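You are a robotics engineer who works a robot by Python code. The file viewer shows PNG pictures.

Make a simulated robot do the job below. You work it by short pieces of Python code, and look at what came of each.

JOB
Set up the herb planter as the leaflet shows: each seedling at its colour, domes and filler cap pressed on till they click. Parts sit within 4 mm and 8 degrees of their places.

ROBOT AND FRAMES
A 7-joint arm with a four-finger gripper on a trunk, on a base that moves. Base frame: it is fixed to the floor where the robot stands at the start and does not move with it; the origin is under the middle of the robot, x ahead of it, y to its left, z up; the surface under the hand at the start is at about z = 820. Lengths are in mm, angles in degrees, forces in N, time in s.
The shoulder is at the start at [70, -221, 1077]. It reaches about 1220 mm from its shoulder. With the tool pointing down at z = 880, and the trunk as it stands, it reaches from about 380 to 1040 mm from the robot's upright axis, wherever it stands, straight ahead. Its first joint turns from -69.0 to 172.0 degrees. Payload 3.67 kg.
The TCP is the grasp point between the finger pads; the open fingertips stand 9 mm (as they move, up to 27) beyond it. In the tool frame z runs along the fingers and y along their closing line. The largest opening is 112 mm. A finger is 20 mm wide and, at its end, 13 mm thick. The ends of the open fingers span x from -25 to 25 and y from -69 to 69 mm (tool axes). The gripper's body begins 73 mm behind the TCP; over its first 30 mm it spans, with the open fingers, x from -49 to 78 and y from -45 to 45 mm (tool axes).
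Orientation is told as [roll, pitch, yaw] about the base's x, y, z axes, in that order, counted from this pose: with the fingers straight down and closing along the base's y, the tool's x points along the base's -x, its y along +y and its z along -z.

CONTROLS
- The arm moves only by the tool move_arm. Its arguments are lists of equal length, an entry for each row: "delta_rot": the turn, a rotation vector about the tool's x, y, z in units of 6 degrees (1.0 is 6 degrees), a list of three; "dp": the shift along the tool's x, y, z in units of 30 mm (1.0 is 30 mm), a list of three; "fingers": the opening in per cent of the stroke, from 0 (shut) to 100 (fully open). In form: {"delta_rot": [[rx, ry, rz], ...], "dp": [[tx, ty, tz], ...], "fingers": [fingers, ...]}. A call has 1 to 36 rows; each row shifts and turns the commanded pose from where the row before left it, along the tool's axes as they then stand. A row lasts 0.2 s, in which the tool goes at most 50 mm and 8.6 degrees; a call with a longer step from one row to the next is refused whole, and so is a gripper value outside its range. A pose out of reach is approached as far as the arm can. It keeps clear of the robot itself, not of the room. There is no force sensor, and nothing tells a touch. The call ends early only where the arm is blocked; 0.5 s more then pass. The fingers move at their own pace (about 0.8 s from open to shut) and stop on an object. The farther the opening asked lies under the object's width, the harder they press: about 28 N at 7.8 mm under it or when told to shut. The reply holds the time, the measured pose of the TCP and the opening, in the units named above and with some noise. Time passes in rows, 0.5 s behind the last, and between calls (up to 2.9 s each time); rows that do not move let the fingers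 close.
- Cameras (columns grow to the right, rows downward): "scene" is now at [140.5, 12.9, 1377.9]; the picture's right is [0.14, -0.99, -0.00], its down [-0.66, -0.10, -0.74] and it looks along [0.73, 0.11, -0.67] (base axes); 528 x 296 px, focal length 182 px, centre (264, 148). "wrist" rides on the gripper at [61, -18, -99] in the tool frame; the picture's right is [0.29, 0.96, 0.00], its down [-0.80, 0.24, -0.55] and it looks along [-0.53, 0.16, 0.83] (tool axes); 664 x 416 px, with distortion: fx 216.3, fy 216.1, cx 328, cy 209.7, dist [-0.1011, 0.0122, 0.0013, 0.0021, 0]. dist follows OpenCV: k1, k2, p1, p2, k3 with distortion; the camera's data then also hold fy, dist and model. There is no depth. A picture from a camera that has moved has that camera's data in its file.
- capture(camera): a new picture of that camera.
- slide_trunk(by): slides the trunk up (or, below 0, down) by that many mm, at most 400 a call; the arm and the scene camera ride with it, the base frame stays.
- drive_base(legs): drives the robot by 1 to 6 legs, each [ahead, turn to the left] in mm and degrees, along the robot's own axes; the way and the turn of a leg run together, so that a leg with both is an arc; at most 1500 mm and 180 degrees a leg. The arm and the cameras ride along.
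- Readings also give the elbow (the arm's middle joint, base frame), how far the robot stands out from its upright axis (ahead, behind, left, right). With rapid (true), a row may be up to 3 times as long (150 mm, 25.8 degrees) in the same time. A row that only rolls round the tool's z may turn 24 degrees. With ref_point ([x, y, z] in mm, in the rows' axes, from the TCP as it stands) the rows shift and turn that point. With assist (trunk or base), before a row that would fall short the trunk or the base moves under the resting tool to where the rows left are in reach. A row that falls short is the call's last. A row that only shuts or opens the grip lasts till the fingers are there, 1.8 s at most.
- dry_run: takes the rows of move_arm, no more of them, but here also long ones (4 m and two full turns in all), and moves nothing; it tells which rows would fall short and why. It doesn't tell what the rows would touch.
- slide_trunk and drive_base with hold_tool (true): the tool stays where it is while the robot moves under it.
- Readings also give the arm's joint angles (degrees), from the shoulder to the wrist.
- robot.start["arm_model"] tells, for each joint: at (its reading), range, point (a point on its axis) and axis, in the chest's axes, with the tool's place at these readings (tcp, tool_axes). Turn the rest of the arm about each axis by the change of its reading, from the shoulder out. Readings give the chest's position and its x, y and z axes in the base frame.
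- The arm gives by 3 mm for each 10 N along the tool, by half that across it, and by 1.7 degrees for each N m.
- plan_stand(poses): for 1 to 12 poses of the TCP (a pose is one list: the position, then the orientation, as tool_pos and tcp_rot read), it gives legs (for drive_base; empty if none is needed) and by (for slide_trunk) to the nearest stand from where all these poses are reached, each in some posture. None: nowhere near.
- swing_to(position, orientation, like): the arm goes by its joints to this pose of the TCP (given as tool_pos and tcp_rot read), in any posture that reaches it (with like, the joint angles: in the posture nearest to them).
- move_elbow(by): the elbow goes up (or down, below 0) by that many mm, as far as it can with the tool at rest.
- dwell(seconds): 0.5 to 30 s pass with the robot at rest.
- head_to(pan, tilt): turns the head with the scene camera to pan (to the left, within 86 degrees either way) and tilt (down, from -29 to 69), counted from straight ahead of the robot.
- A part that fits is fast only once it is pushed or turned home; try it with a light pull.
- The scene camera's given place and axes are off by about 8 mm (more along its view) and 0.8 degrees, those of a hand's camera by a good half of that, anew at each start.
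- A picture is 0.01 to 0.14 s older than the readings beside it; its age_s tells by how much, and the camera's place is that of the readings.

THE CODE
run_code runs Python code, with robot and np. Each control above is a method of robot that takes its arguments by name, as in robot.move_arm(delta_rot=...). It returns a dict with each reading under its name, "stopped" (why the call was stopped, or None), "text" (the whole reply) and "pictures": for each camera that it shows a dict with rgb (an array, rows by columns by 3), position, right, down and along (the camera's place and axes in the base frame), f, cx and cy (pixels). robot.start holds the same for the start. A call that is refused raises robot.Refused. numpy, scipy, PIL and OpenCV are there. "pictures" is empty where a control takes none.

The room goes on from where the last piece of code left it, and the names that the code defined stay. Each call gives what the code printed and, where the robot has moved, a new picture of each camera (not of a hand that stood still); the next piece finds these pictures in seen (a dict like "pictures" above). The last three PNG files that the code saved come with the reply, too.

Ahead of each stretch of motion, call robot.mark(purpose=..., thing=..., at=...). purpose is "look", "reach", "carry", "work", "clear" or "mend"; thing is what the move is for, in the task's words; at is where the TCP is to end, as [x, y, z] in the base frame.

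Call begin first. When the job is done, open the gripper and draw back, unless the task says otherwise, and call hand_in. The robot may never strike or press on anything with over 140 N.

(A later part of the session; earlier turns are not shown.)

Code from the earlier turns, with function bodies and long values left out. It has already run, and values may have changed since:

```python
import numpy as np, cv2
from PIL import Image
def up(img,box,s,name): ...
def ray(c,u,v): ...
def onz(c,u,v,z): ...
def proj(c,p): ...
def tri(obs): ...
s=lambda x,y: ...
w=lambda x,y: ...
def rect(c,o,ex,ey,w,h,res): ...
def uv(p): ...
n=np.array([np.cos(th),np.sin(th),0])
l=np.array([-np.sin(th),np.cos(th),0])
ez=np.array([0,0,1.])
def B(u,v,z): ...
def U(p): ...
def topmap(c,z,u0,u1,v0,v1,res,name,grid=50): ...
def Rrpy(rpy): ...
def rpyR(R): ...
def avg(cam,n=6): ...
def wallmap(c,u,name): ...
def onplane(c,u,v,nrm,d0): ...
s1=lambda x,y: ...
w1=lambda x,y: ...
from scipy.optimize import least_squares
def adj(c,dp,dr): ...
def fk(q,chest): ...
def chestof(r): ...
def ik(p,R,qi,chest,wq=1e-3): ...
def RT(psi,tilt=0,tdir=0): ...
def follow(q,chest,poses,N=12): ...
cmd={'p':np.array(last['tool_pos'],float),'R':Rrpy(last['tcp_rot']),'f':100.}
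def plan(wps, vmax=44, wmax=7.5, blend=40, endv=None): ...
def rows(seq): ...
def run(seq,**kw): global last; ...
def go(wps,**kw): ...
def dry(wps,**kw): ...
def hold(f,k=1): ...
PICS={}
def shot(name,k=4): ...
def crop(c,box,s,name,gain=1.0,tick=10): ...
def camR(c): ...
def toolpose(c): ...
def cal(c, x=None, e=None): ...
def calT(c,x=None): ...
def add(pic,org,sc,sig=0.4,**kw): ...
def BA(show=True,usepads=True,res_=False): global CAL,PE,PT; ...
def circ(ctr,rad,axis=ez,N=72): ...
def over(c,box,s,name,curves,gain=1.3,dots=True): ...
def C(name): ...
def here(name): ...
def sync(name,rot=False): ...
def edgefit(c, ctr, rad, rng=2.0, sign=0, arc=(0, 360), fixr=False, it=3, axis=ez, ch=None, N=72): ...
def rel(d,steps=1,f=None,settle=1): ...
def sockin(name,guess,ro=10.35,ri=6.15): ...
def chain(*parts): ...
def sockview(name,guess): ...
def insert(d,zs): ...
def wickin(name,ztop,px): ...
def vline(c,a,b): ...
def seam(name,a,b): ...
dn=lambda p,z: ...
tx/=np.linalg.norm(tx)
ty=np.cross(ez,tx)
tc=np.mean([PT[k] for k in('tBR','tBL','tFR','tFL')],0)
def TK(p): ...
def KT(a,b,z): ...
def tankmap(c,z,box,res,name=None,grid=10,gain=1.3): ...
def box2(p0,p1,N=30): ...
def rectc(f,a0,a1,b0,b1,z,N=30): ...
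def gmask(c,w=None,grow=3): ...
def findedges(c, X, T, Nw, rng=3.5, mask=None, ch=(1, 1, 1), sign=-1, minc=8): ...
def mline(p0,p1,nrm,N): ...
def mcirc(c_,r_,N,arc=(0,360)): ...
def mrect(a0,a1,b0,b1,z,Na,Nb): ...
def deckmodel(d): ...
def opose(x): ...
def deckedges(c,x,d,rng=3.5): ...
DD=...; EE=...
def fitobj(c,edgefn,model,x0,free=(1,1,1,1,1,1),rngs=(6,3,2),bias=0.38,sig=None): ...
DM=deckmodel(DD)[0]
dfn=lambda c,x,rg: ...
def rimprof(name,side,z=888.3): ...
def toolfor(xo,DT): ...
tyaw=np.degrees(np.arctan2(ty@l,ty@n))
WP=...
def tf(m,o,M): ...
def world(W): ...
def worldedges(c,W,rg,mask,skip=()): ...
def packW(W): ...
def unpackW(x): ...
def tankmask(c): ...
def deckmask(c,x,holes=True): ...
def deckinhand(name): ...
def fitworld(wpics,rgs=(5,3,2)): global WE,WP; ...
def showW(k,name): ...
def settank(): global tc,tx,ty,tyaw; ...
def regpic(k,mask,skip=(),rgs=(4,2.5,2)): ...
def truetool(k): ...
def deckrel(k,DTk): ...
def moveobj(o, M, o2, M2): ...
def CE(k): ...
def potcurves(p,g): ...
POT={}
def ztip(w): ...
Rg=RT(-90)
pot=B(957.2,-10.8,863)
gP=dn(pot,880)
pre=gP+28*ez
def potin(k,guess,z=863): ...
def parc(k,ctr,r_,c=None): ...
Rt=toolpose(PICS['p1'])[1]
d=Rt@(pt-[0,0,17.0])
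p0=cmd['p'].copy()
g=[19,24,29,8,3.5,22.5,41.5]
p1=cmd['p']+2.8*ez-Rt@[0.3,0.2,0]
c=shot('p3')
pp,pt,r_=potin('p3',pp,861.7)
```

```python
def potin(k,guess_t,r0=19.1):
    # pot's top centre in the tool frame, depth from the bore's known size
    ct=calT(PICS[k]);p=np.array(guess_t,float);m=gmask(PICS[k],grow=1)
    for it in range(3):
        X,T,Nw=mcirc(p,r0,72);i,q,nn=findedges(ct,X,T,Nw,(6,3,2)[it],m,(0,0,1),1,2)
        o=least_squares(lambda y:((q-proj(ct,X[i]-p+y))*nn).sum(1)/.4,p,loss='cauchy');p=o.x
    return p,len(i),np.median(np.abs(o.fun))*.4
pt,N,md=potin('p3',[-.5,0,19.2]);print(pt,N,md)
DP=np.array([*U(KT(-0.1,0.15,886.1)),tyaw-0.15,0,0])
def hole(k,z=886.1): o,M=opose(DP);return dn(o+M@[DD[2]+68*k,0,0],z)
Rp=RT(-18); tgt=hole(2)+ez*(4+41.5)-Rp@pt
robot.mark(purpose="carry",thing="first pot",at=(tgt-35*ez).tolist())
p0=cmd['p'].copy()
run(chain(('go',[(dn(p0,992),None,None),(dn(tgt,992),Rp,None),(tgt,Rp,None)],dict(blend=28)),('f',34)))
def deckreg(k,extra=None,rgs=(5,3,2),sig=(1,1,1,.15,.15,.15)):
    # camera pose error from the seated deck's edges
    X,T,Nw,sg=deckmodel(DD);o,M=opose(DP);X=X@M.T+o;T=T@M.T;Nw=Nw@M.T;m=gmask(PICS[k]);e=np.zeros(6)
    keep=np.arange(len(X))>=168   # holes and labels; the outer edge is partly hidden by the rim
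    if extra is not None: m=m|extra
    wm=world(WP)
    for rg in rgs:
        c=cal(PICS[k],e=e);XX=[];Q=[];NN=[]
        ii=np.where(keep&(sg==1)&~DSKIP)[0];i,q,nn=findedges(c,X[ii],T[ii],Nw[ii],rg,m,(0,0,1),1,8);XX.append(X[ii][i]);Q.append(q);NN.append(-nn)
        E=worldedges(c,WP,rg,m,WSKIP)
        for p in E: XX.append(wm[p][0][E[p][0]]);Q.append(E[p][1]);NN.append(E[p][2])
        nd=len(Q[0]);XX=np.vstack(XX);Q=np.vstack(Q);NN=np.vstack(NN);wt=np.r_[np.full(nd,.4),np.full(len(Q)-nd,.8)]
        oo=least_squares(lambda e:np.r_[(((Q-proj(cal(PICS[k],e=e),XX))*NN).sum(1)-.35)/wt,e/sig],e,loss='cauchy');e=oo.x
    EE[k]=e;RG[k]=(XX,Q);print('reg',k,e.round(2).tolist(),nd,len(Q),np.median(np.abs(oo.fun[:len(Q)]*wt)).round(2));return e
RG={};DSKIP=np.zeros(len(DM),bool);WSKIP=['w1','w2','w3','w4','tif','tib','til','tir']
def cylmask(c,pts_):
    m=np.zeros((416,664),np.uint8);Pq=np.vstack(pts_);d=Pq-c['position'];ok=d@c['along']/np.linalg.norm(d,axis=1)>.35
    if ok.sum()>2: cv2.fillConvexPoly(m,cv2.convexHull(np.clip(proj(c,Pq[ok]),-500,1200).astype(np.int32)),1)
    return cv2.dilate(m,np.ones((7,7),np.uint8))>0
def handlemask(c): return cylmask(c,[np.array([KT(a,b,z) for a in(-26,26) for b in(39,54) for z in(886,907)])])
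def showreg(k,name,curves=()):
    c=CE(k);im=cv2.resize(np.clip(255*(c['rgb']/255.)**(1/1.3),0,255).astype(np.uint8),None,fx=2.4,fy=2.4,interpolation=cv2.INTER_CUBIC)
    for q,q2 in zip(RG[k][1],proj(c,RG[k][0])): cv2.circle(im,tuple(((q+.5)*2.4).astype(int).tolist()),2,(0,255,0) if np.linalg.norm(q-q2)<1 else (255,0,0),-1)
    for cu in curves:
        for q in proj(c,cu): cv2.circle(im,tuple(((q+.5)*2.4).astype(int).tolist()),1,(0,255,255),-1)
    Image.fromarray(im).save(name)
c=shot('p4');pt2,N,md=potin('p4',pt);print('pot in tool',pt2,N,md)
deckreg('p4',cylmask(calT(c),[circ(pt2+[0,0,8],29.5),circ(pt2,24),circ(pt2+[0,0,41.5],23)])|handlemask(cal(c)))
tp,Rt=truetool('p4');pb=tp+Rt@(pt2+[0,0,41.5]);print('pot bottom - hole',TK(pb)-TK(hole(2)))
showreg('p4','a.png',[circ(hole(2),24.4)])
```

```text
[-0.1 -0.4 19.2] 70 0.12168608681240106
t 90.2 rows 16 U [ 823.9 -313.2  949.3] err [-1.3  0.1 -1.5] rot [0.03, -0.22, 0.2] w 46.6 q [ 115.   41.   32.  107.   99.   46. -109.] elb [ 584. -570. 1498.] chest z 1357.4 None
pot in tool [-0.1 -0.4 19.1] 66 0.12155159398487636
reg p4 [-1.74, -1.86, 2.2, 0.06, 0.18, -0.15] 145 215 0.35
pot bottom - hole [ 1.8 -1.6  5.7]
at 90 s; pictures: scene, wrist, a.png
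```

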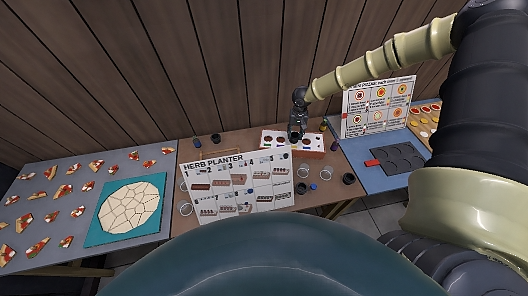

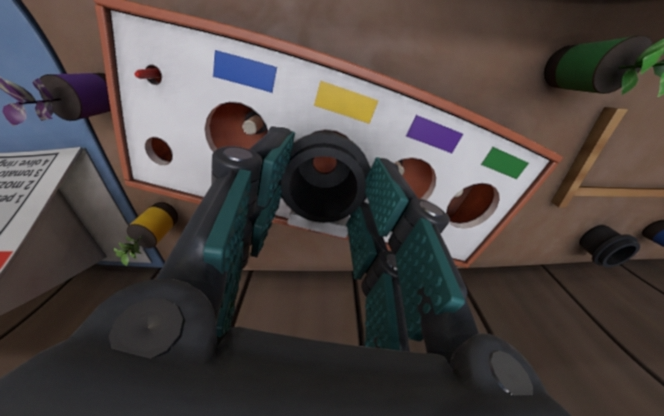

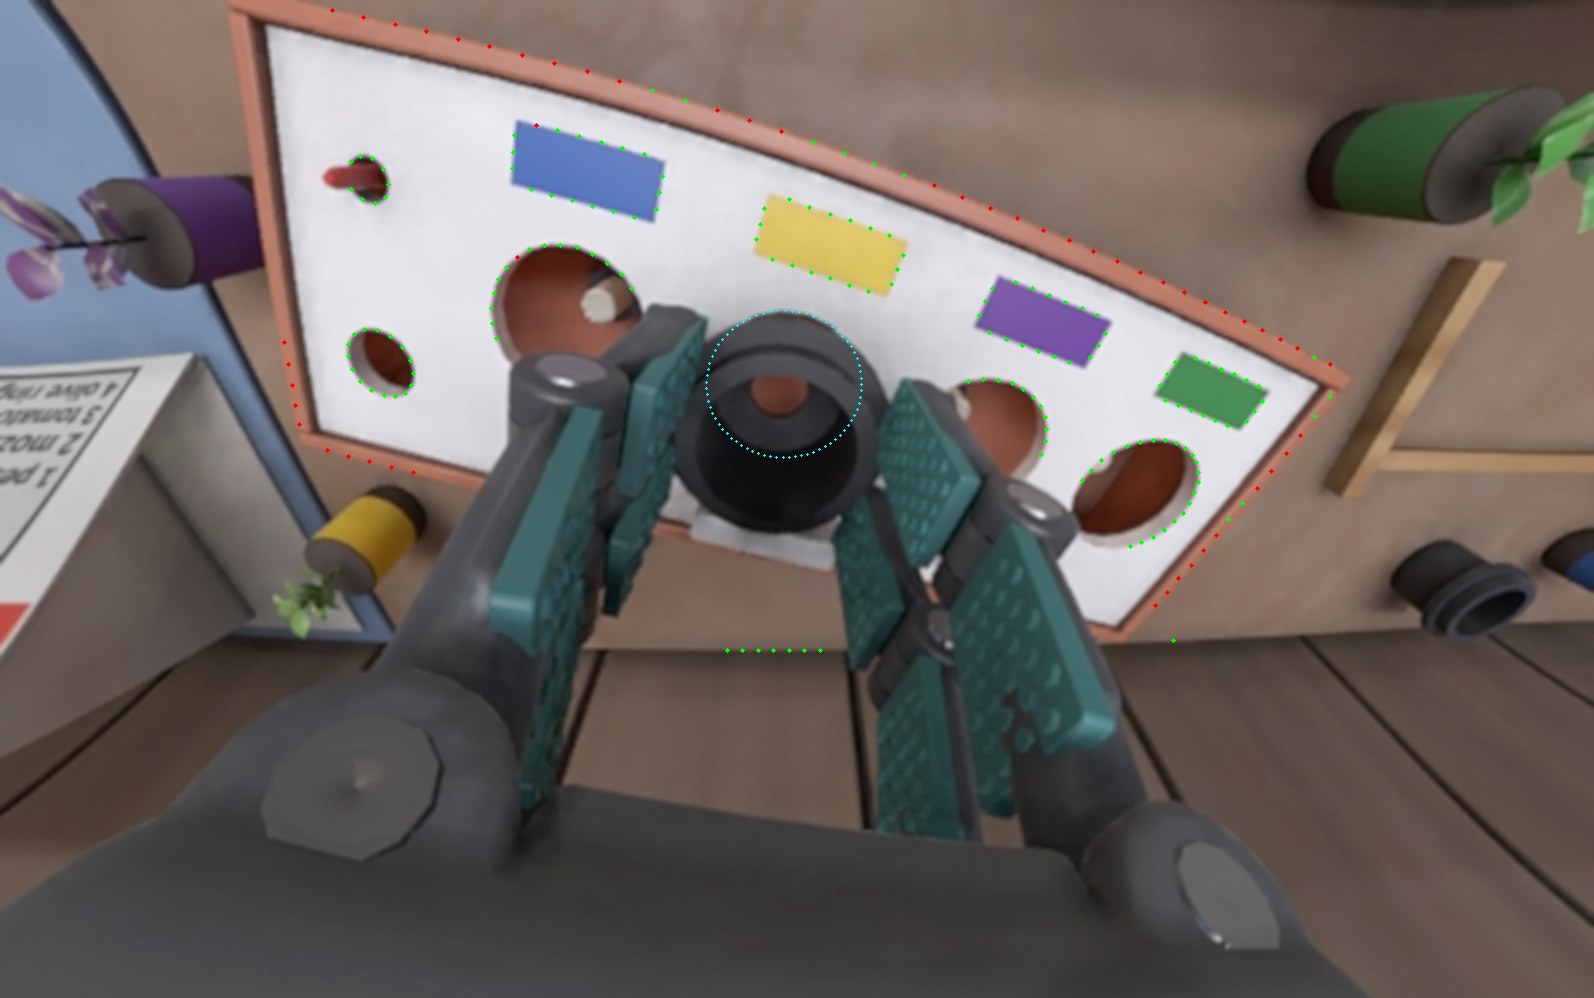

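```python
c=PICS['p4'];ex=cylmask(calT(c),[circ(pt2+[0,0,8],29.5),circ(pt2,24),circ(pt2+[0,0,41.5],23)])|handlemask(cal(c))
regpic('p4',gmask(c)|ex,WSKIP)
def dfn2(mask):
    def fn(c,x,rg):
        X,T,Nw,sg=deckmodel(DD);o,M=opose(x);ii=np.where((sg==1)&~DSKIP)[0]
        i,q,nn=findedges(c,X[ii]@M.T+o,T[ii]@M.T,Nw[ii]@M.T,rg,mask,(0,0,1),1,8);return ii[i],q,-nn
    return fn
x,md,N,sd,Q=fitobj(CE('p4'),dfn2(gmask(c)|ex),DM,DP);o,M=opose(x);print(TK(o),x.round(2).tolist(),md,N,sd.round(2).tolist())
showW('p4','a.png')
crop(c,(90,0,230,200),6,'b.png',1.3);
```

```text
reg p4 [-1.58, -1.02, -0.22, -0.05, -0.05, -0.12] 80 0.15
[ -0.8   0.7 883.4] [828.4, -305.21, 883.41, -17.89, -0.18, -0.14] 0.13541599309330898 145 [0.05, 0.07, 0.09, 0.03, 0.19, 0.06]
at 90 s; pictures: a.png, b.png
```

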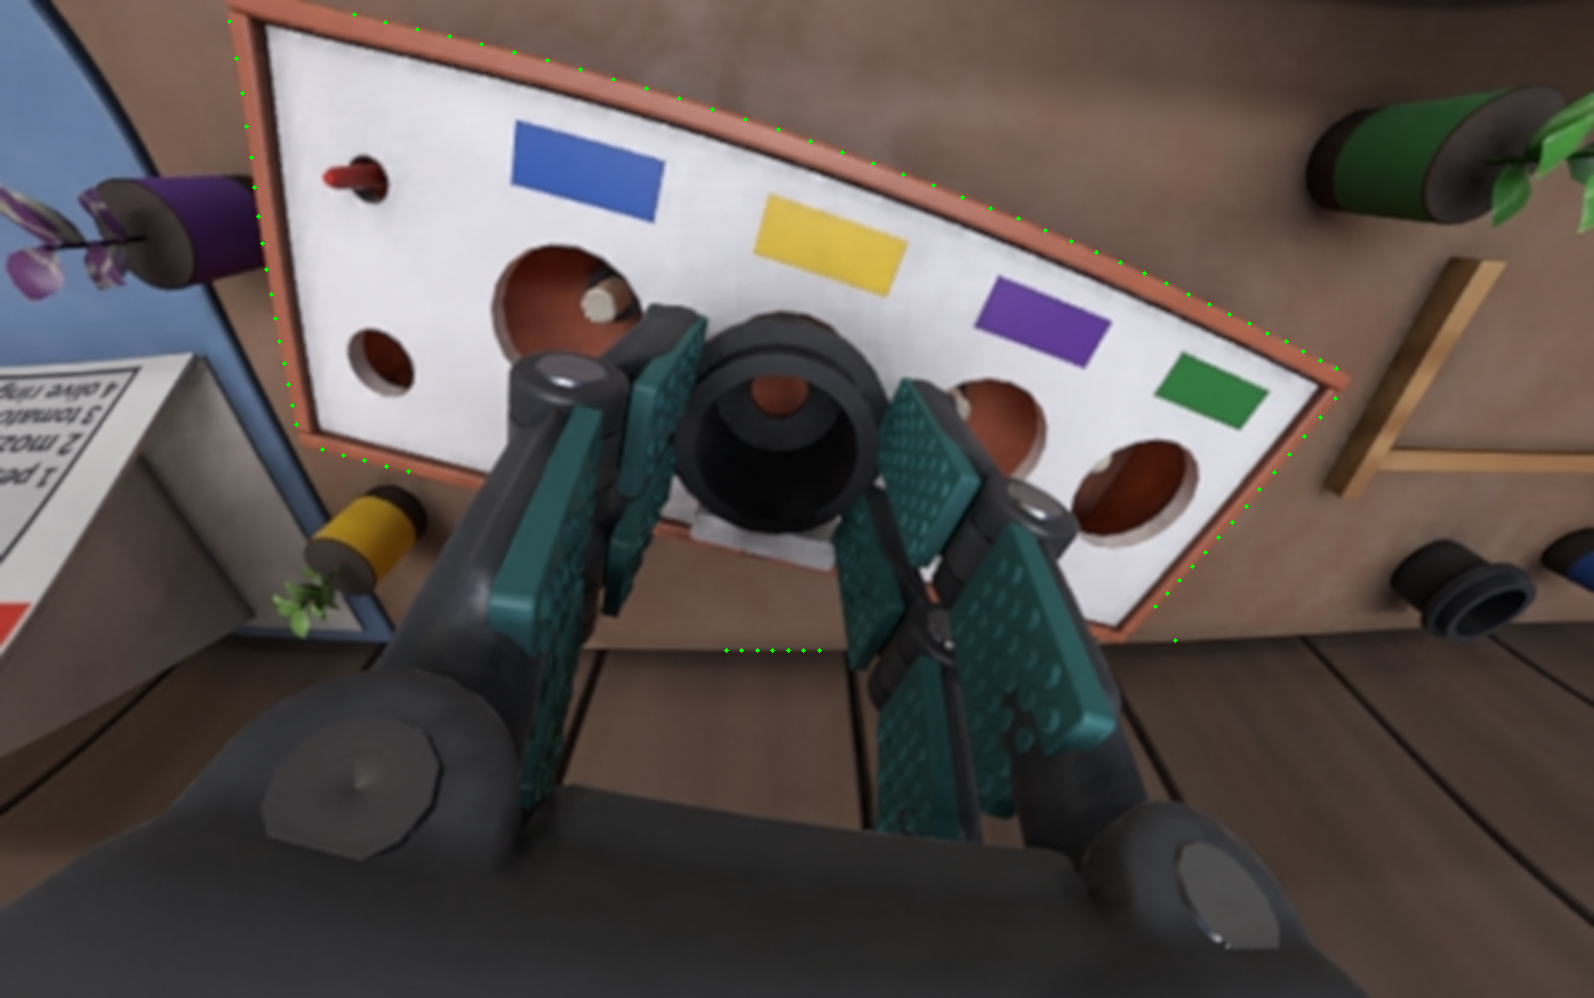

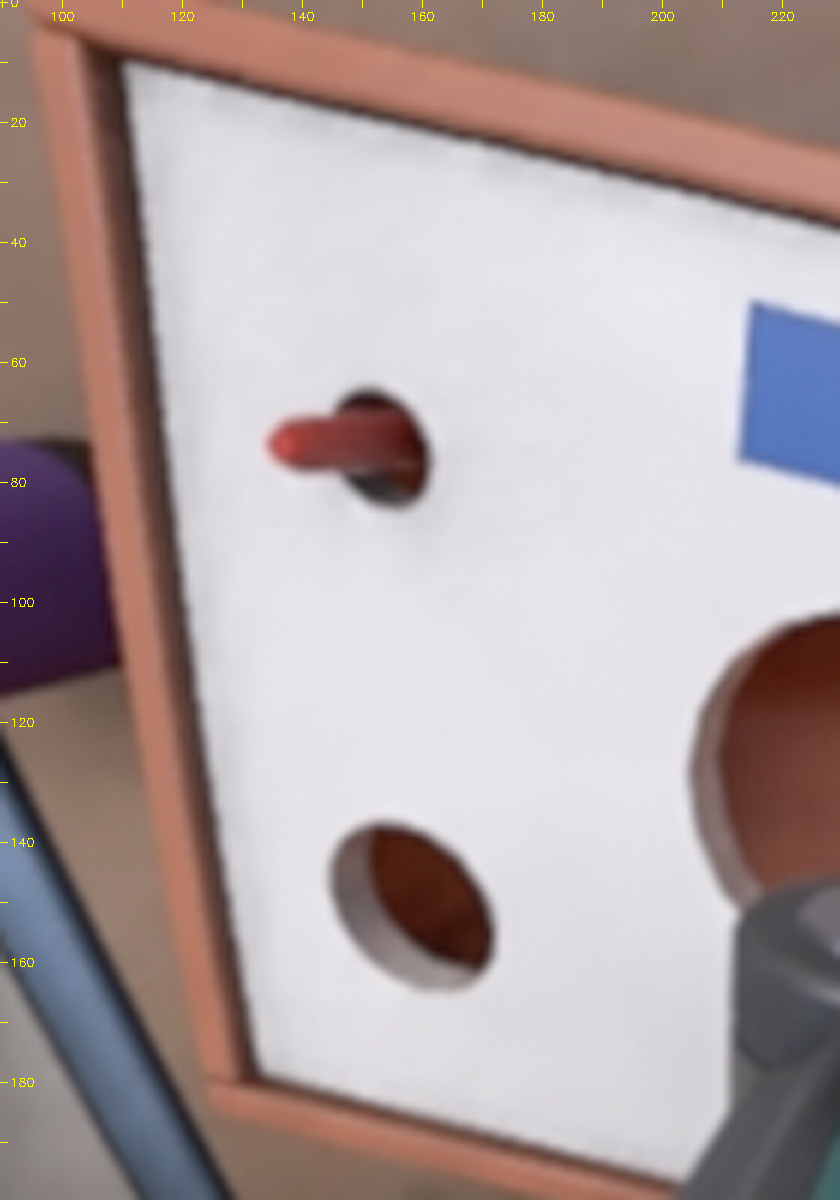

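```python
DP=np.array([828.3,-305.25,883.5,-17.89,0,0]); ZD=883.5
def hole(k,z=883.5): o,M=opose(DP);return dn(o+M@[DD[2]+68*k,0,0],z)
deckreg('p4',ex)
tp,Rt=truetool('p4');pb=tp+Rt@(pt2+[0,0,41.5]);off=pb-hole(2);print('pot bottom - hole',TK(pb)-TK(hole(2)),'tool',U(tp))
robot.mark(purpose="work",thing="first pot into its hole",at=(cmd['p']-36*ez).tolist())
D=off[2]+30   # flange underside is about 30 above the pot's bottom
p0=cmd['p']-dn(off,0)
run([(p0-ez*z,cmd['R'],34) for z in (2,6,13,21,28,D-2.5,D)])
c=shot('p5');pt3,N,md=potin('p5',pt);print('pot in tool',pt3,N,md)
deckreg('p5',ex|handlemask(cal(c)));tp,Rt=truetool('p5');print('pot top',TK(tp+Rt@pt3),'hole',TK(hole(2)),'tool z',tp[2],'cmd',cmd['p'][2])
showreg('p5','a.png',[circ(hole(2),29)])
```

```text
reg p4 [-1.72, -1.13, -0.15, 0.03, -0.09, -0.12] 145 225 0.16
pot bottom - hole [ 1.8 -1.8  5.9] tool [ 823.3 -313.8  950. ]
t 91.7 rows 7 U [ 827.8 -311.5  940.8] err [ 0.4  0.5 25.9] rot [1.24, -1.03, 0.01] w 46.6 q [ 113.   42.   33.  106.   98.   45. -110.] elb [ 584. -570. 1487.] chest z 1359.4 None
t: 91.7
tool_pos: [882.4, -60.5, 940.8]
tcp_rot: [1.5, -0.6, -1.3]
width: 46.6
joint angles: [113.0, 41.5, 32.7, 106.2, 98.4, 44.8, -109.7]
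elbow: [723.7, -378.4, 1486.8]
joints allow a turn about the tool's z of: [320.0, -60.0]
trunk travel left (down, up): [-805.0, 35.0]
robot x, y, heading: [134.2, 18.0, 16.5]
stands out: [759.0, 280.0, 300.0, 650.0]
chest position: [127.9, 17.4, 1359.4]
chest axes: [[0.9582, 0.2861, 0.004], [-0.2861, 0.9582, 0.0001], [-0.0038, -0.0012, 1.0]]
head pan, tilt: [-12.0, 54.0]
Traceback (most recent call last):
  File "code72", line 9, in <module>
    run([(p0-ez*z,cmd['R'],34) for z in (2,6,13,21,28,D-2.5,D)])
    ~~~^^^^^^^^^^^^^^^^^^^^^^^^^^^^^^^^^^^^^^^^^^^^^^^^^^^^^^^^^
  File "code13", line 44, in run
    if r['stopped'] or np.linalg.norm(e)>12: print(r['text']); raise RuntimeError('stopped')
                                                               ^^^^^^^^^^^^^^^^^^^^^^^^^^^^^
RuntimeError: stopped
at 92 s; pictures: scene, wrist
```

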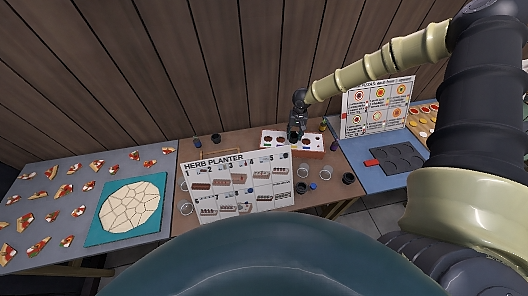

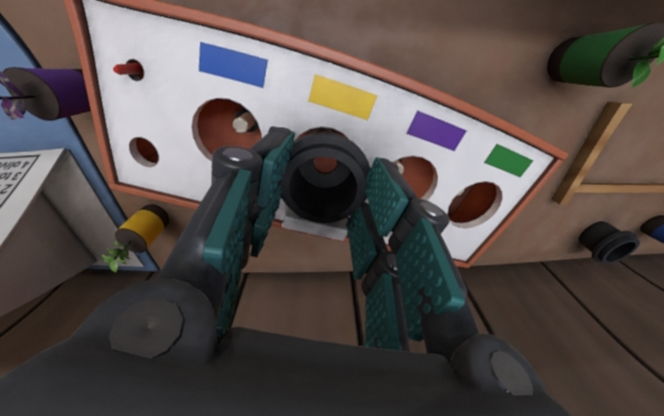

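```python
c=shot('p5',2)
robot.mark(purpose="mend",thing="first pot",at=(cmd['p']+33*ez).tolist())
run([(cmd['p']+ez*z,cmd['R'],34) for z in (15,28,33)])
c=shot('p6')
for k in('p5','p6'):
    pt3,N,md=potin(k,pt);print('pot in tool',pt3,N,md)
    deckreg(k,ex|handlemask(cal(PICS[k])),sig=(2,2,2,.5,.5,.5));tp,Rt=truetool(k);print('pot bottom - hole',TK(tp+Rt@(pt3+[0,0,41.5]))-TK(hole(2)),'tool z',tp[2],'tilt',TK(tc+Rt[:,2]*57.3)[:2])
a=over(CE('p5'),(260,100,390,240),6,None,[circ(hole(2),24.4)],2.0);b=over(CE('p6'),(260,100,390,240),6,None,[circ(hole(2),24.4)],2.0)
Image.fromarray(np.hstack([a,b])).save('a.png')
```

```text
t 93.4 rows 3 U [ 826.9 -309.9  947.5] err [-0.5  2.1 -0.4] rot [0.16, -0.16, 0.1] w 46.1 q [ 114.   41.   32.  107.   99.   46. -109.] elb [ 585. -568. 1498.] chest z 1358.1 None
pot in tool [-0.3 -0.5 18.8] 66 0.126636267880311
reg p5 [0.45, -0.04, -0.13, -0.02, -0.22, -0.04] 149 226 0.15
pot bottom - hole [-1.9  1.4 -2.5] tool z 941.2741508230711 tilt [-1.5  0.8]
pot in tool [-0.1 -0.4 18.7] 61 0.1228554717671459
reg p6 [0.19, -0.63, 1.21, 0.04, -0.11, -0.08] 151 230 0.16
pot bottom - hole [-1.9 -0.2  4.7] tool z 948.3692056085242 tilt [-0.2  0.2]
at 93 s; pictures: scene, wrist, a.png
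```

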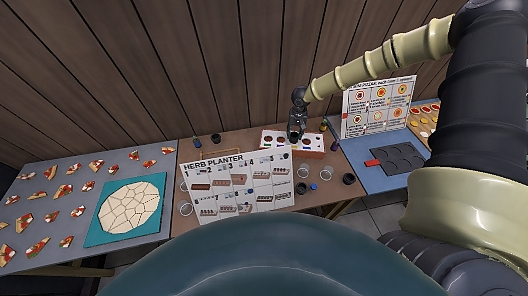

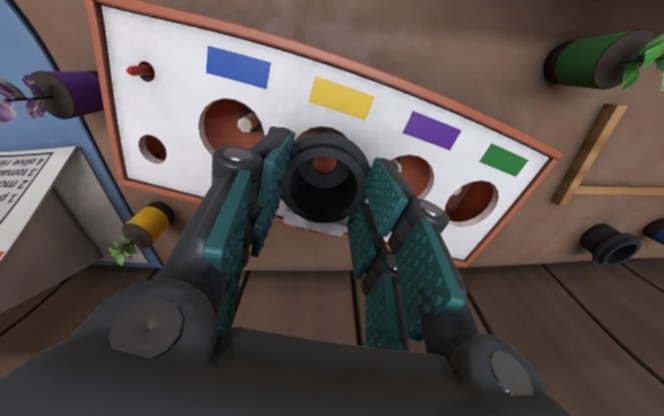

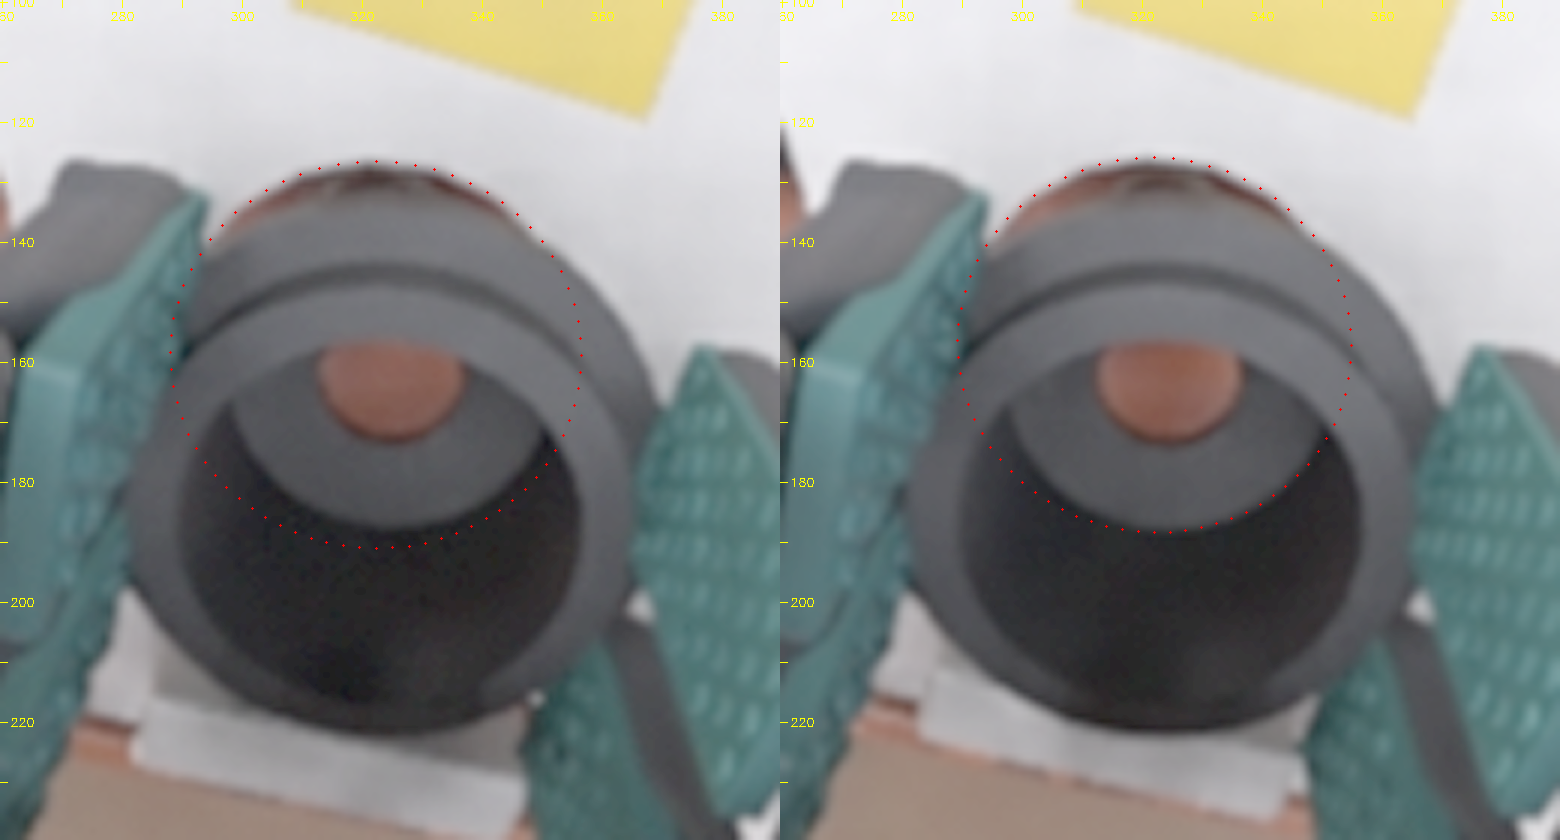

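```python
HP=40.
def measure_pot(k,hk,pt0,masks=()):
    c=shot(k,3);p,N,md=potin(k,pt0);ex=cylmask(calT(c),[circ(p+[0,0,8],29.5),circ(p,24),circ(p+[0,0,41.5],23)])|handlemask(cal(c))
    for m in masks: ex=ex|m(cal(c))
    deckreg(k,ex,sig=(1.5,1.5,1.5,.15,.15,.15));tp,Rt=truetool(k);off=tp+Rt@(p+[0,0,HP])-hole(hk)
    print(' pot in tool',p,'off(a,b,z)',np.array([off@tx,off@ty,off[2]]),'true-cmd',U(tp-cmd['p']));return off
def servo(meas,off,gap=2.0,tol=.6,gain=.8,nmax=3):
    for i in range(nmax):
        if np.hypot(*off[:2])<tol and off[2]<gap+2.5: return off
        d=-dn(off,0)*gain;d[2]=-max(0,off[2]-gap)*.8
        run(rel(d,settle=0));off=meas()
    return off
cnt=[0]
def mp(hk,pt0,masks=()):
    def f(): cnt[0]+=1;return measure_pot('m%d'%cnt[0],hk,pt0,masks)
    return f
tp,Rt=truetool('p6');off=tp+Rt@(pt3+[0,0,HP])-hole(2)
me=mp(2,pt3);off=servo(me,off)
if np.hypot(*off[:2])<.8:
    robot.mark(purpose="work",thing="first pot into its hole",at=(cmd['p']-(off[2]+29)*ez).tolist())
    run(rel(-dn(off,0)*.5-ez*(off[2]+5),steps=2,settle=0));off=me()
```

```text
t 94.0 rows 1 U [ 826.5 -310.8  944.5] err [-0.6  2.7 -0.1] rot [0.16, -0.16, 0.1] w 46.1 q [ 114.   41.   32.  107.   99.   46. -109.] elb [ 586. -569. 1496.] chest z 1358.1 None
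reg m1 [-1.63, 0.02, -0.19, -0.05, -0.03, -0.07] 146 225 0.2
 pot in tool [-0.2 -0.5 18.8] off(a,b,z) [-0.9 -0.3  2.8] true-cmd [-1.6  1.7  0.6]
t 95.3 rows 1 U [ 826.7 -311.7  944. ] err [-0.4  2.6  0.1] rot [0.16, -0.16, 0.1] w 46.1 q [ 114.   41.   32.  107.   98.   46. -109.] elb [ 586. -570. 1493.] chest z 1358.1 None
reg m2 [-0.91, -0.98, 0.53, -0.01, -0.23, -0.02] 147 227 0.17
 pot in tool [-0.1 -0.4 18.8] off(a,b,z) [0.7 0.  1.6] true-cmd [-1.8  0.8  0.1]
t 95.8 rows 1 U [ 826.2 -312.7  943.9] err [-1.1  1.  -0. ] rot [0.16, -0.16, 0.1] w 46.1 q [ 114.   41.   32.  107.   99.   46. -109.] elb [ 583. -567. 1494.] chest z 1358.1 None
reg m3 [-0.73, -0.82, 1.82, 0.03, -0.18, -0.02] 147 227 0.22
 pot in tool [-0.1 -0.4 18.8] off(a,b,z) [0.2 0.4 2.2] true-cmd [-1.4  0.7  0.6]
t 96.5 rows 2 U [ 826.4 -312.3  941.7] err [-0.7  1.3  5. ] rot [0.07, -0.44, 0.1] w 46.1 q [ 114.   41.   32.  107.   98.   46. -109.] elb [ 584. -569. 1492.] chest z 1358.3 None
reg m4 [-0.12, -1.06, 0.71, -0.0, -0.1, -0.03] 149 228 0.15
 pot in tool [-0.1 -0.4 18.8] off(a,b,z) [-0.   1.2 -0.5] true-cmd [-0.8  0.6  5.1]
at 97 s; pictures: scene, wrist
```

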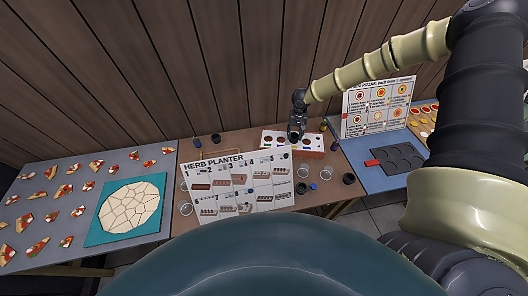

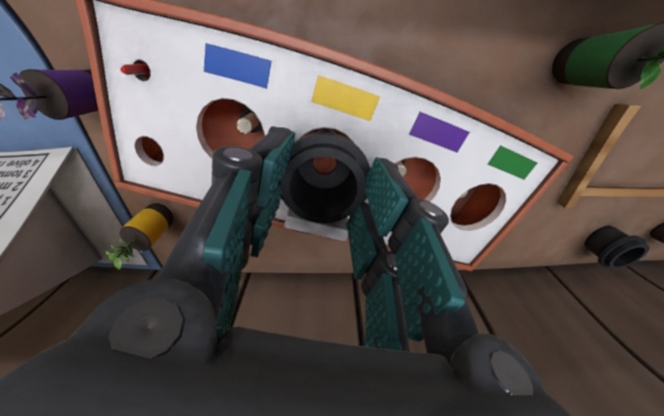

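```python
k='m4';c=shot('m4',10);tp,Rt=truetool(k);p=potin(k,pt3)[0]
cv=[circ(hole(2),24.4),circ(tp+Rt@(p+[0,0,40]),23),circ(tp+Rt@(p+[0,0,37]),8.3),circ(tp+Rt@(p+[0,0,37]),19.1)]
a=over(CE(k),(280,115,375,200),8,None,cv,2.2);b=crop(c,(280,115,375,200),8,None,2.2)
Image.fromarray(np.hstack([a,b])).save('a.png')
ct=calT(c)
for z in (55.8,):
    e=edgefit(ct,p+[0,0,37],8.3,rng=2,sign=-1,ch=[1,0,0],axis=[0,0,1.],arc=(0,360));print(e)
# outer body radius from side views
for nm,kk,i in(('P3','f2',0),('P3','f3',1),('P2','c2',2)):
    cc=CE(kk);pp=edgefit(cc,dn(POT[nm][i],861),19,rng=4,sign=1,ch=[0,0,1])[0]
    Image.fromarray(over(cc,tuple((proj(cc,pp-20*ez)[0].astype(int)+[-55,-45]).tolist()+np.minimum(proj(cc,pp-20*ez)[0].astype(int)+[55,45],[664,416]).tolist()),8,None,[circ(pp-ez*h,23) for h in(20,30,40)]+[circ(pp,19)],1.8)).save('b.png' if kk=='f3' else 'c.png')
```

```text
(array([ 1.7, -0.9, 55.6]), np.float64(7.991932600154138), 0.09614067546642892)
at 97 s; pictures: a.png, b.png, c.png
```

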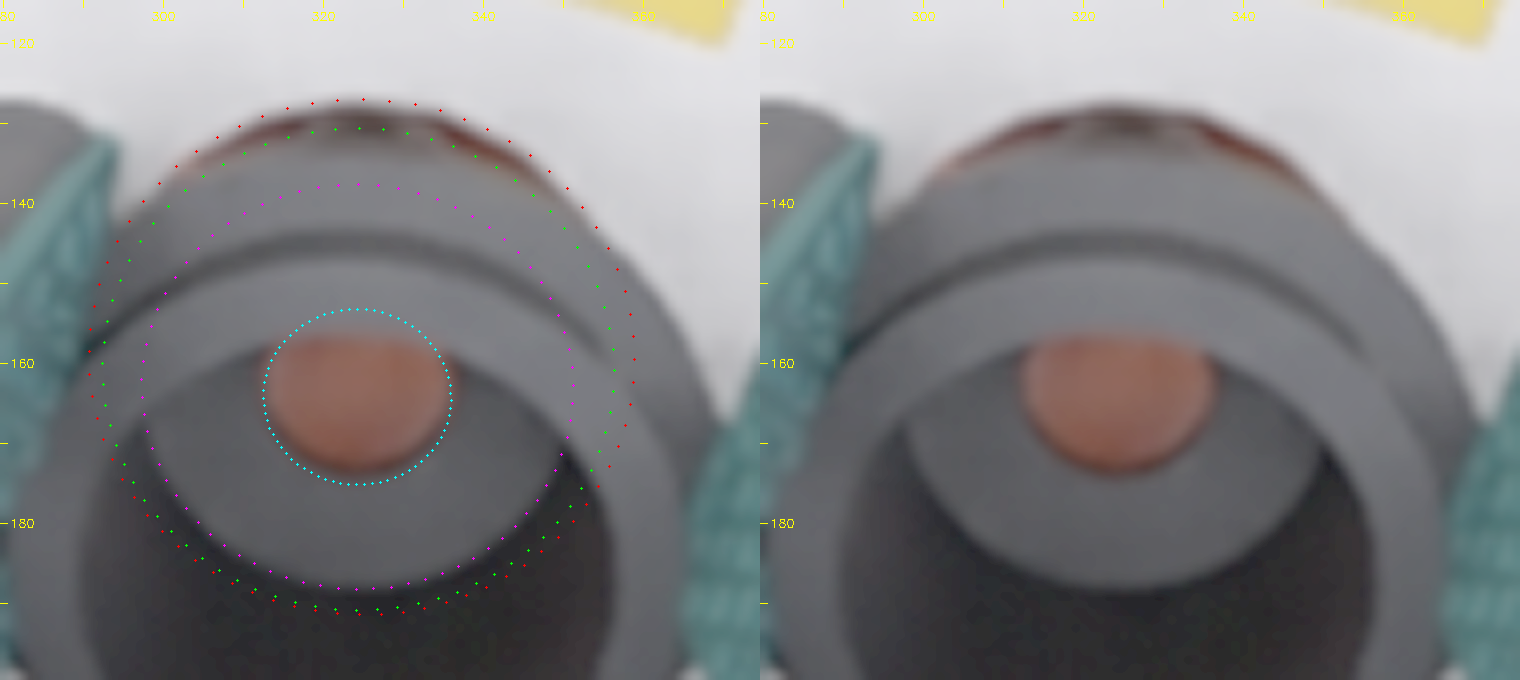

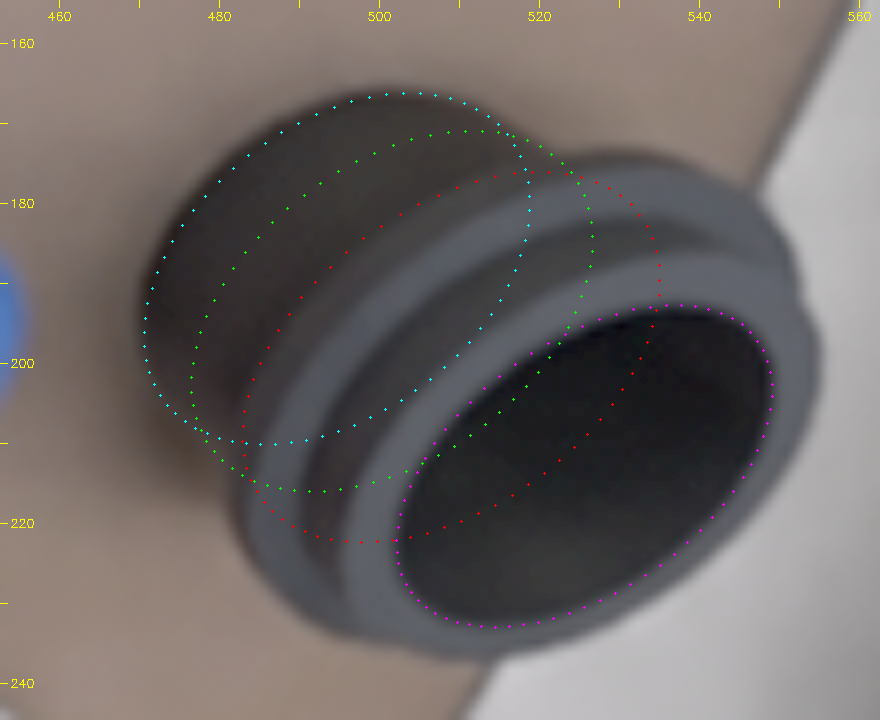

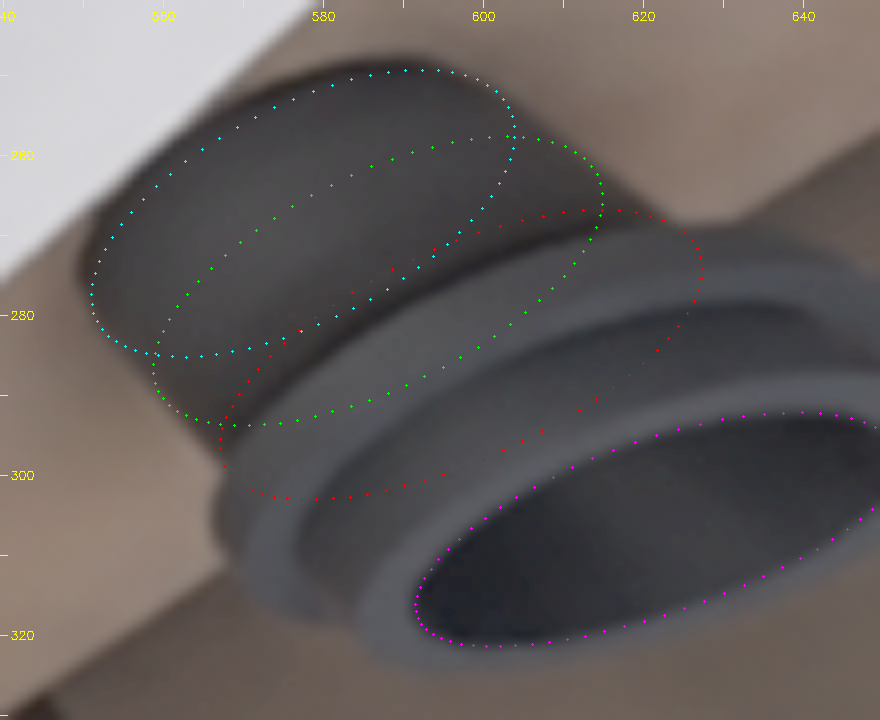

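```python
p0=cmd['p'].copy()
run([(p0+ez*3-ty*.6,cmd['R'],34),(p0+ez*3-ty*1.4,cmd['R'],34),(p0+ez*2.5-ty*2.0,cmd['R'],34)])
off=me()
crop(PICS['m%d'%cnt[0]],(280,115,375,200),8,'a.png',2.2);
```

```text
t 97.6 rows 3 U [ 825.7 -311.5  938.3] err [ 0.5  1.4 -0.9] rot [0.03, -0.22, 0.2] w 46.1 q [ 113.   41.   32.  107.   98.   46. -109.] elb [ 586. -569. 1488.] chest z 1358.2 None
reg m5 [-1.31, -1.39, 0.08, 0.01, -0.14, -0.12] 147 226 0.22
 pot in tool [-0.  -0.5 18.6] off(a,b,z) [-0.3 -1.1 -3.1] true-cmd [-0.5  0.9 -0.1]
at 98 s; pictures: scene, wrist, a.png
```

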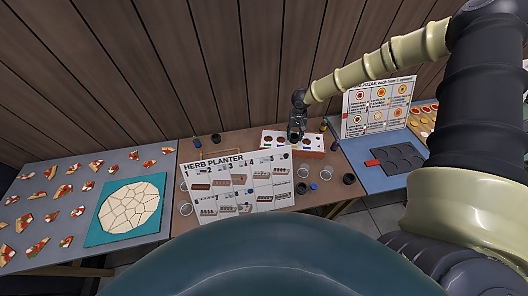

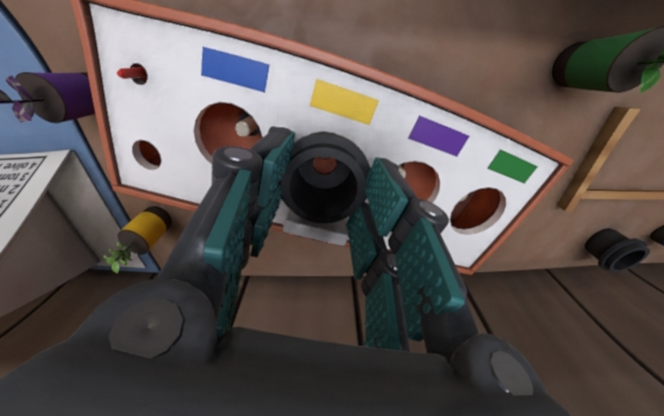

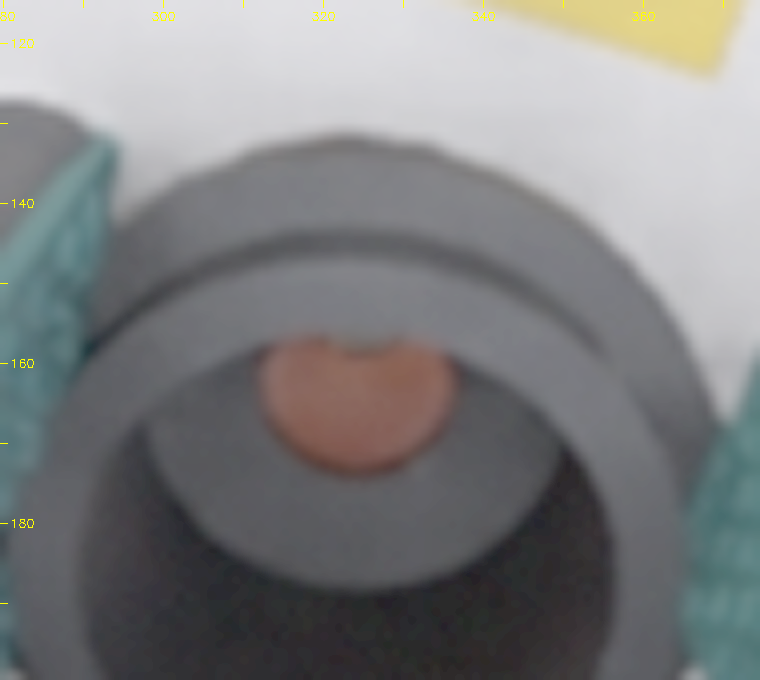

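```python
robot.mark(purpose="work",thing="first pot into its hole",at=(cmd['p']-27*ez).tolist())
p0=cmd['p']+ty*.4+tx*.2
run([(p0-ez*z,cmd['R'],34) for z in (5,12,19,24,27.5)])
off=me()
crop(PICS['m%d'%cnt[0]],(240,100,420,250),6,'a.png',1.8);
```

```text
t 98.7 rows 5 U [ 824.8 -311.7  916.5] err [-0.7  1.6  4.8] rot [-0.06, -0.19, 0.2] w 46.1 q [ 111.   40.   32.  106.   97.   44. -108.] elb [ 598. -562. 1479.] chest z 1358.7 None
reg m6 [-1.61, -1.58, -0.27, 0.06, -0.12, -0.19] 149 225 0.26
 pot in tool [-0.1 -0.5 18.6] off(a,b,z) [  0.3  -1.2 -25.8] true-cmd [-1.1  0.7  4.6]
at 99 s; pictures: scene, wrist, a.png
```

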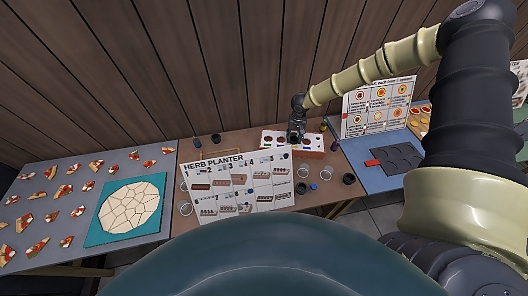

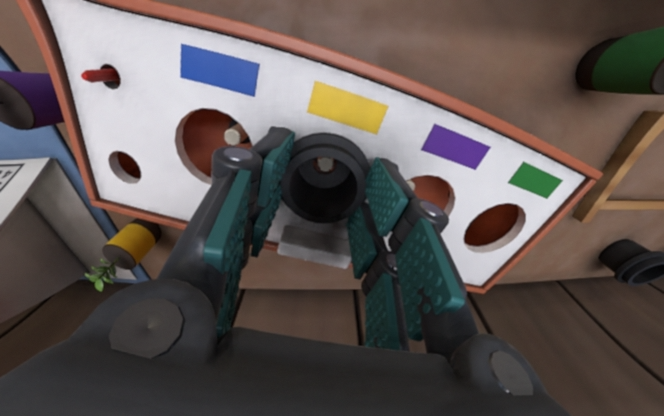

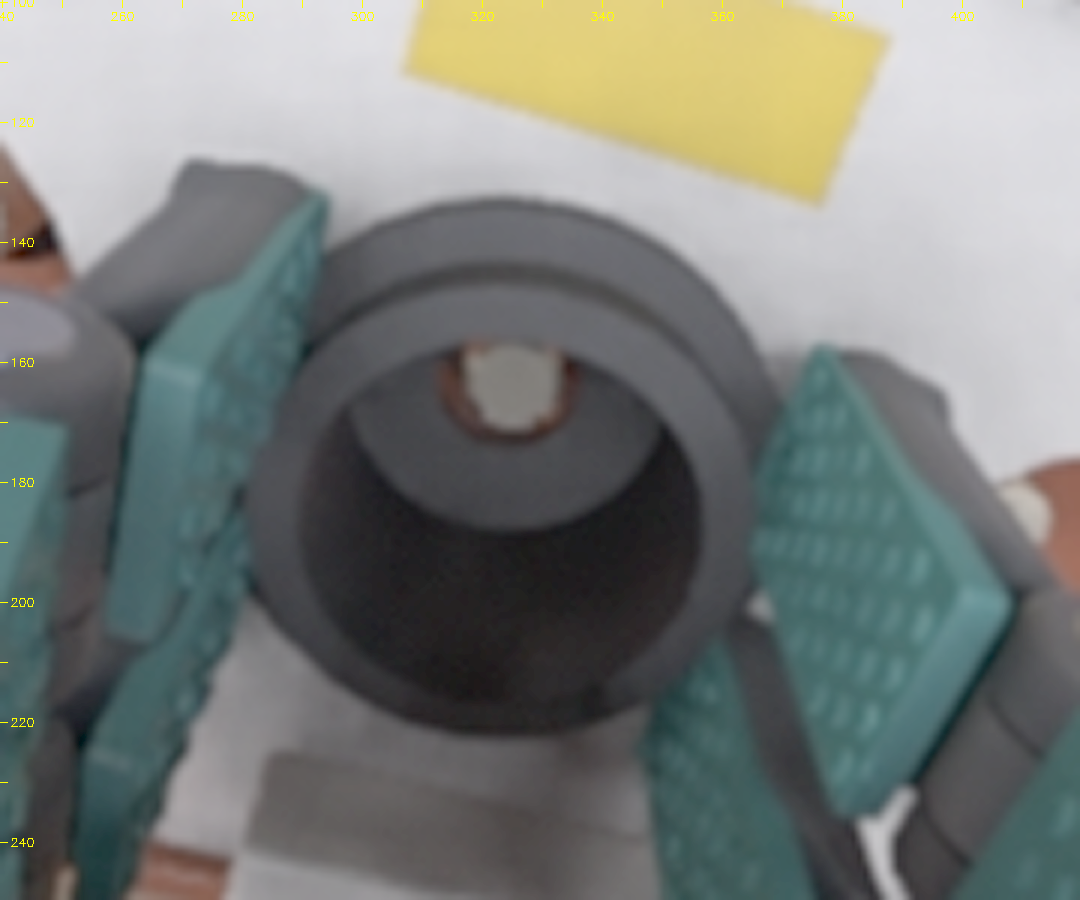

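```python
print(potin('p1',[-1.5,5.8,45.5]),potin('p2',[-.5,-.3,15.5]))
robot.mark(purpose="clear",thing="first pot",at=(cmd['p']+50*ez).tolist())
p0=cmd['p']+ez*4.5
run([(p0,cmd['R'],34),(p0,cmd['R'],52)])
Rg=RT(-90); pot=B(962.2,99.3,861.5); gP=dn(pot,880.7); pre=gP+22*ez
robot.mark(purpose="reach",thing="second pot",at=gP.tolist())
run(chain(('go',[(dn(p0,975),None,None),(dn(gP,965)+B(-15,-15,0),Rg,57),(pre+ez*15,Rg,57)]),[(pre+ez*6,Rg,57),(pre,Rg,57)]))
c=shot('q1'); print(U(toolpose(c)[0]),U(pre))
pt,N,md=potin('q1',[0,0,41]);print(pt,N,md)
def potview(k,p): over(calT(PICS[k]),(240,90,440,260),6,'a.png',[circ(p,19.1),circ(p,23.8),circ(p+[0,0,7.5],29)],2.0)
potview('q1',pt)
```

```text
(array([-1.3,  5.8, 45.1]), 72, np.float64(0.11406128700854697)) (array([-0.2, -0.4, 15.1]), 72, np.float64(0.12099314414634357))
t 99.5 rows 2 U [ 825.  -312.9  914.9] err [-0.5  0.4 -1.3] rot [-0.06, -0.19, 0.3] w 57.9 q [ 111.   40.   32.  106.   97.   44. -108.] elb [ 596. -562. 1480.] chest z 1357.6 None
t 103.1 rows 16 U [962.2 101.6 902.4] err [-0.   2.3 -0.3] rot [0.1, -0.2, 0.1] w 64.3 q [100.  -2.  42.  70. 122.  50. -34.] elb [ 717. -199. 1416.] chest z 1354.3 None
[962.   99.6 903. ] [962.2  99.3 902.7]
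[ 0.2  1.6 40.5] 72 0.11001792842742833
at 103 s; pictures: scene, wrist, a.png
```

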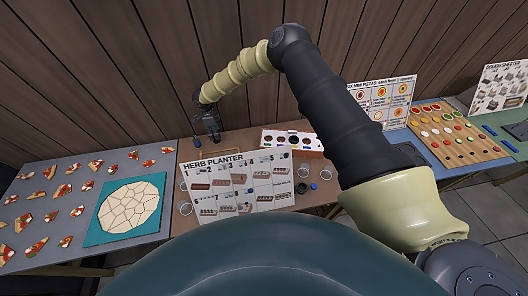

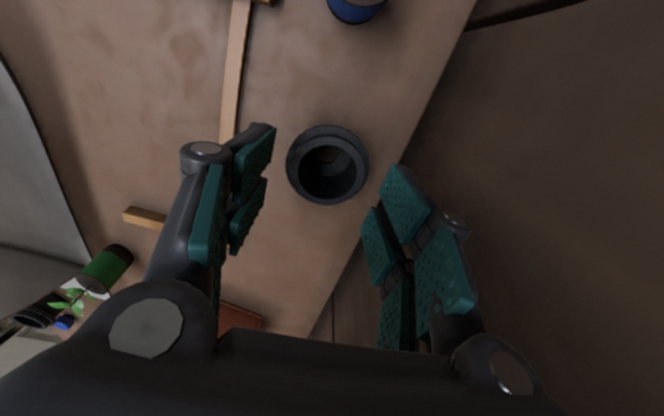

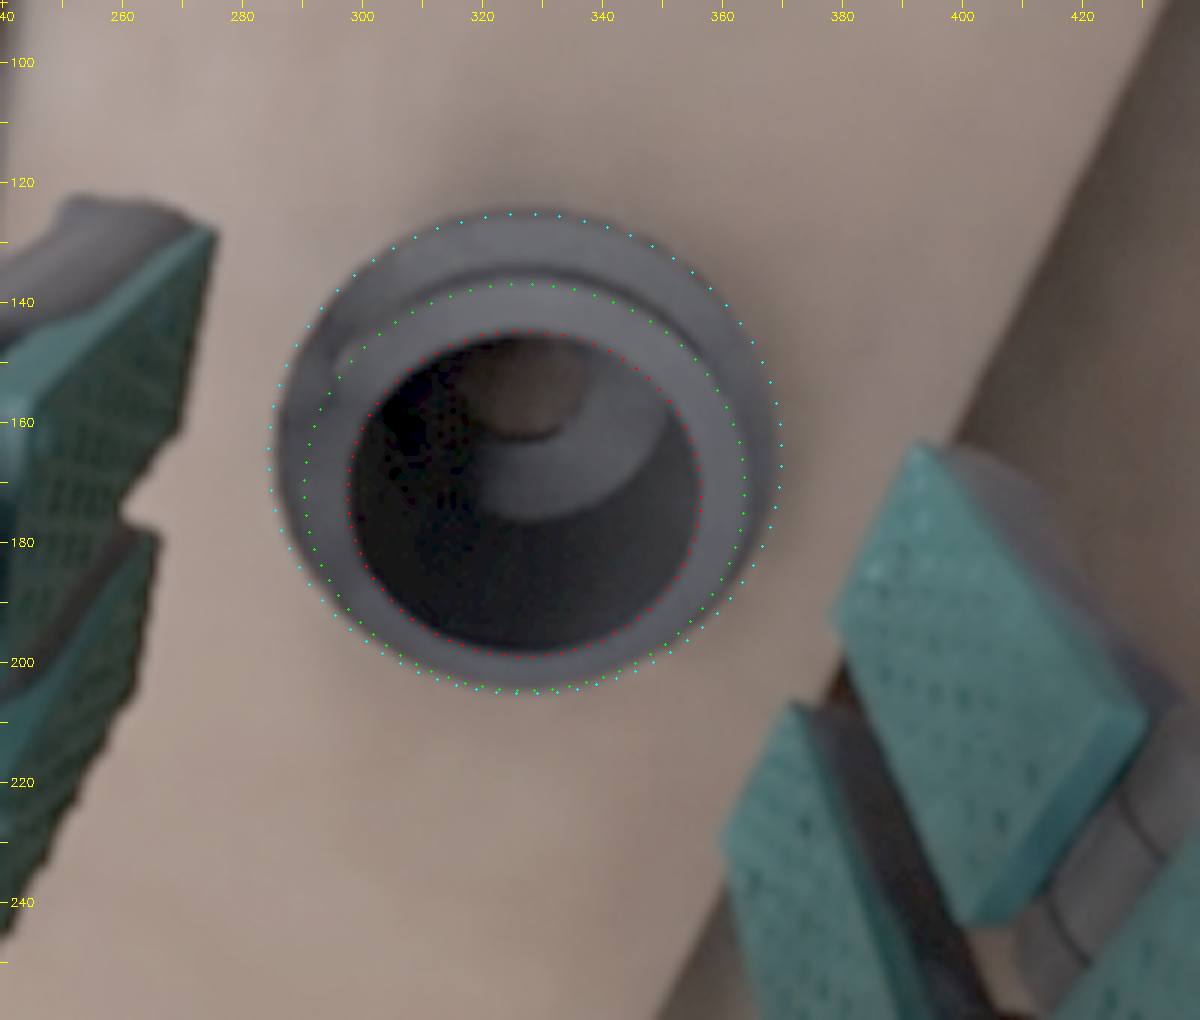

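```python
def grab(pt,want,fopen,fclose,k):
    d=cmd['R']@(np.array(pt)-want); p0=cmd['p'].copy(); h=-d[2]
    zs=[.3,.7,.92,1]
    run([(p0+dn(d,0)*min(1,z*1.6)-ez*h*z,cmd['R'],fopen) for z in zs]+[(p0+d,cmd['R'],fclose)])
    return shot(k)
c=grab(pt,[0,-.3,18.9],55,34,'q2'); pt,N,md=potin('q2',[0,0,19]);print(pt,N,md); potview('q2',pt)
```

```text
t 104.9 rows 5 U [964.1 102.  881.9] err [-0.1  2.4  0.8] rot [0.1, -0.2, 0.1] w 45.6 q [ 98.  -3.  42.  68. 122.  50. -35.] elb [ 723. -193. 1397.] chest z 1354.3 None
[-0.7 -0.2 19.3] 67 0.12426571665331279
at 105 s; pictures: scene, wrist, a.png
```

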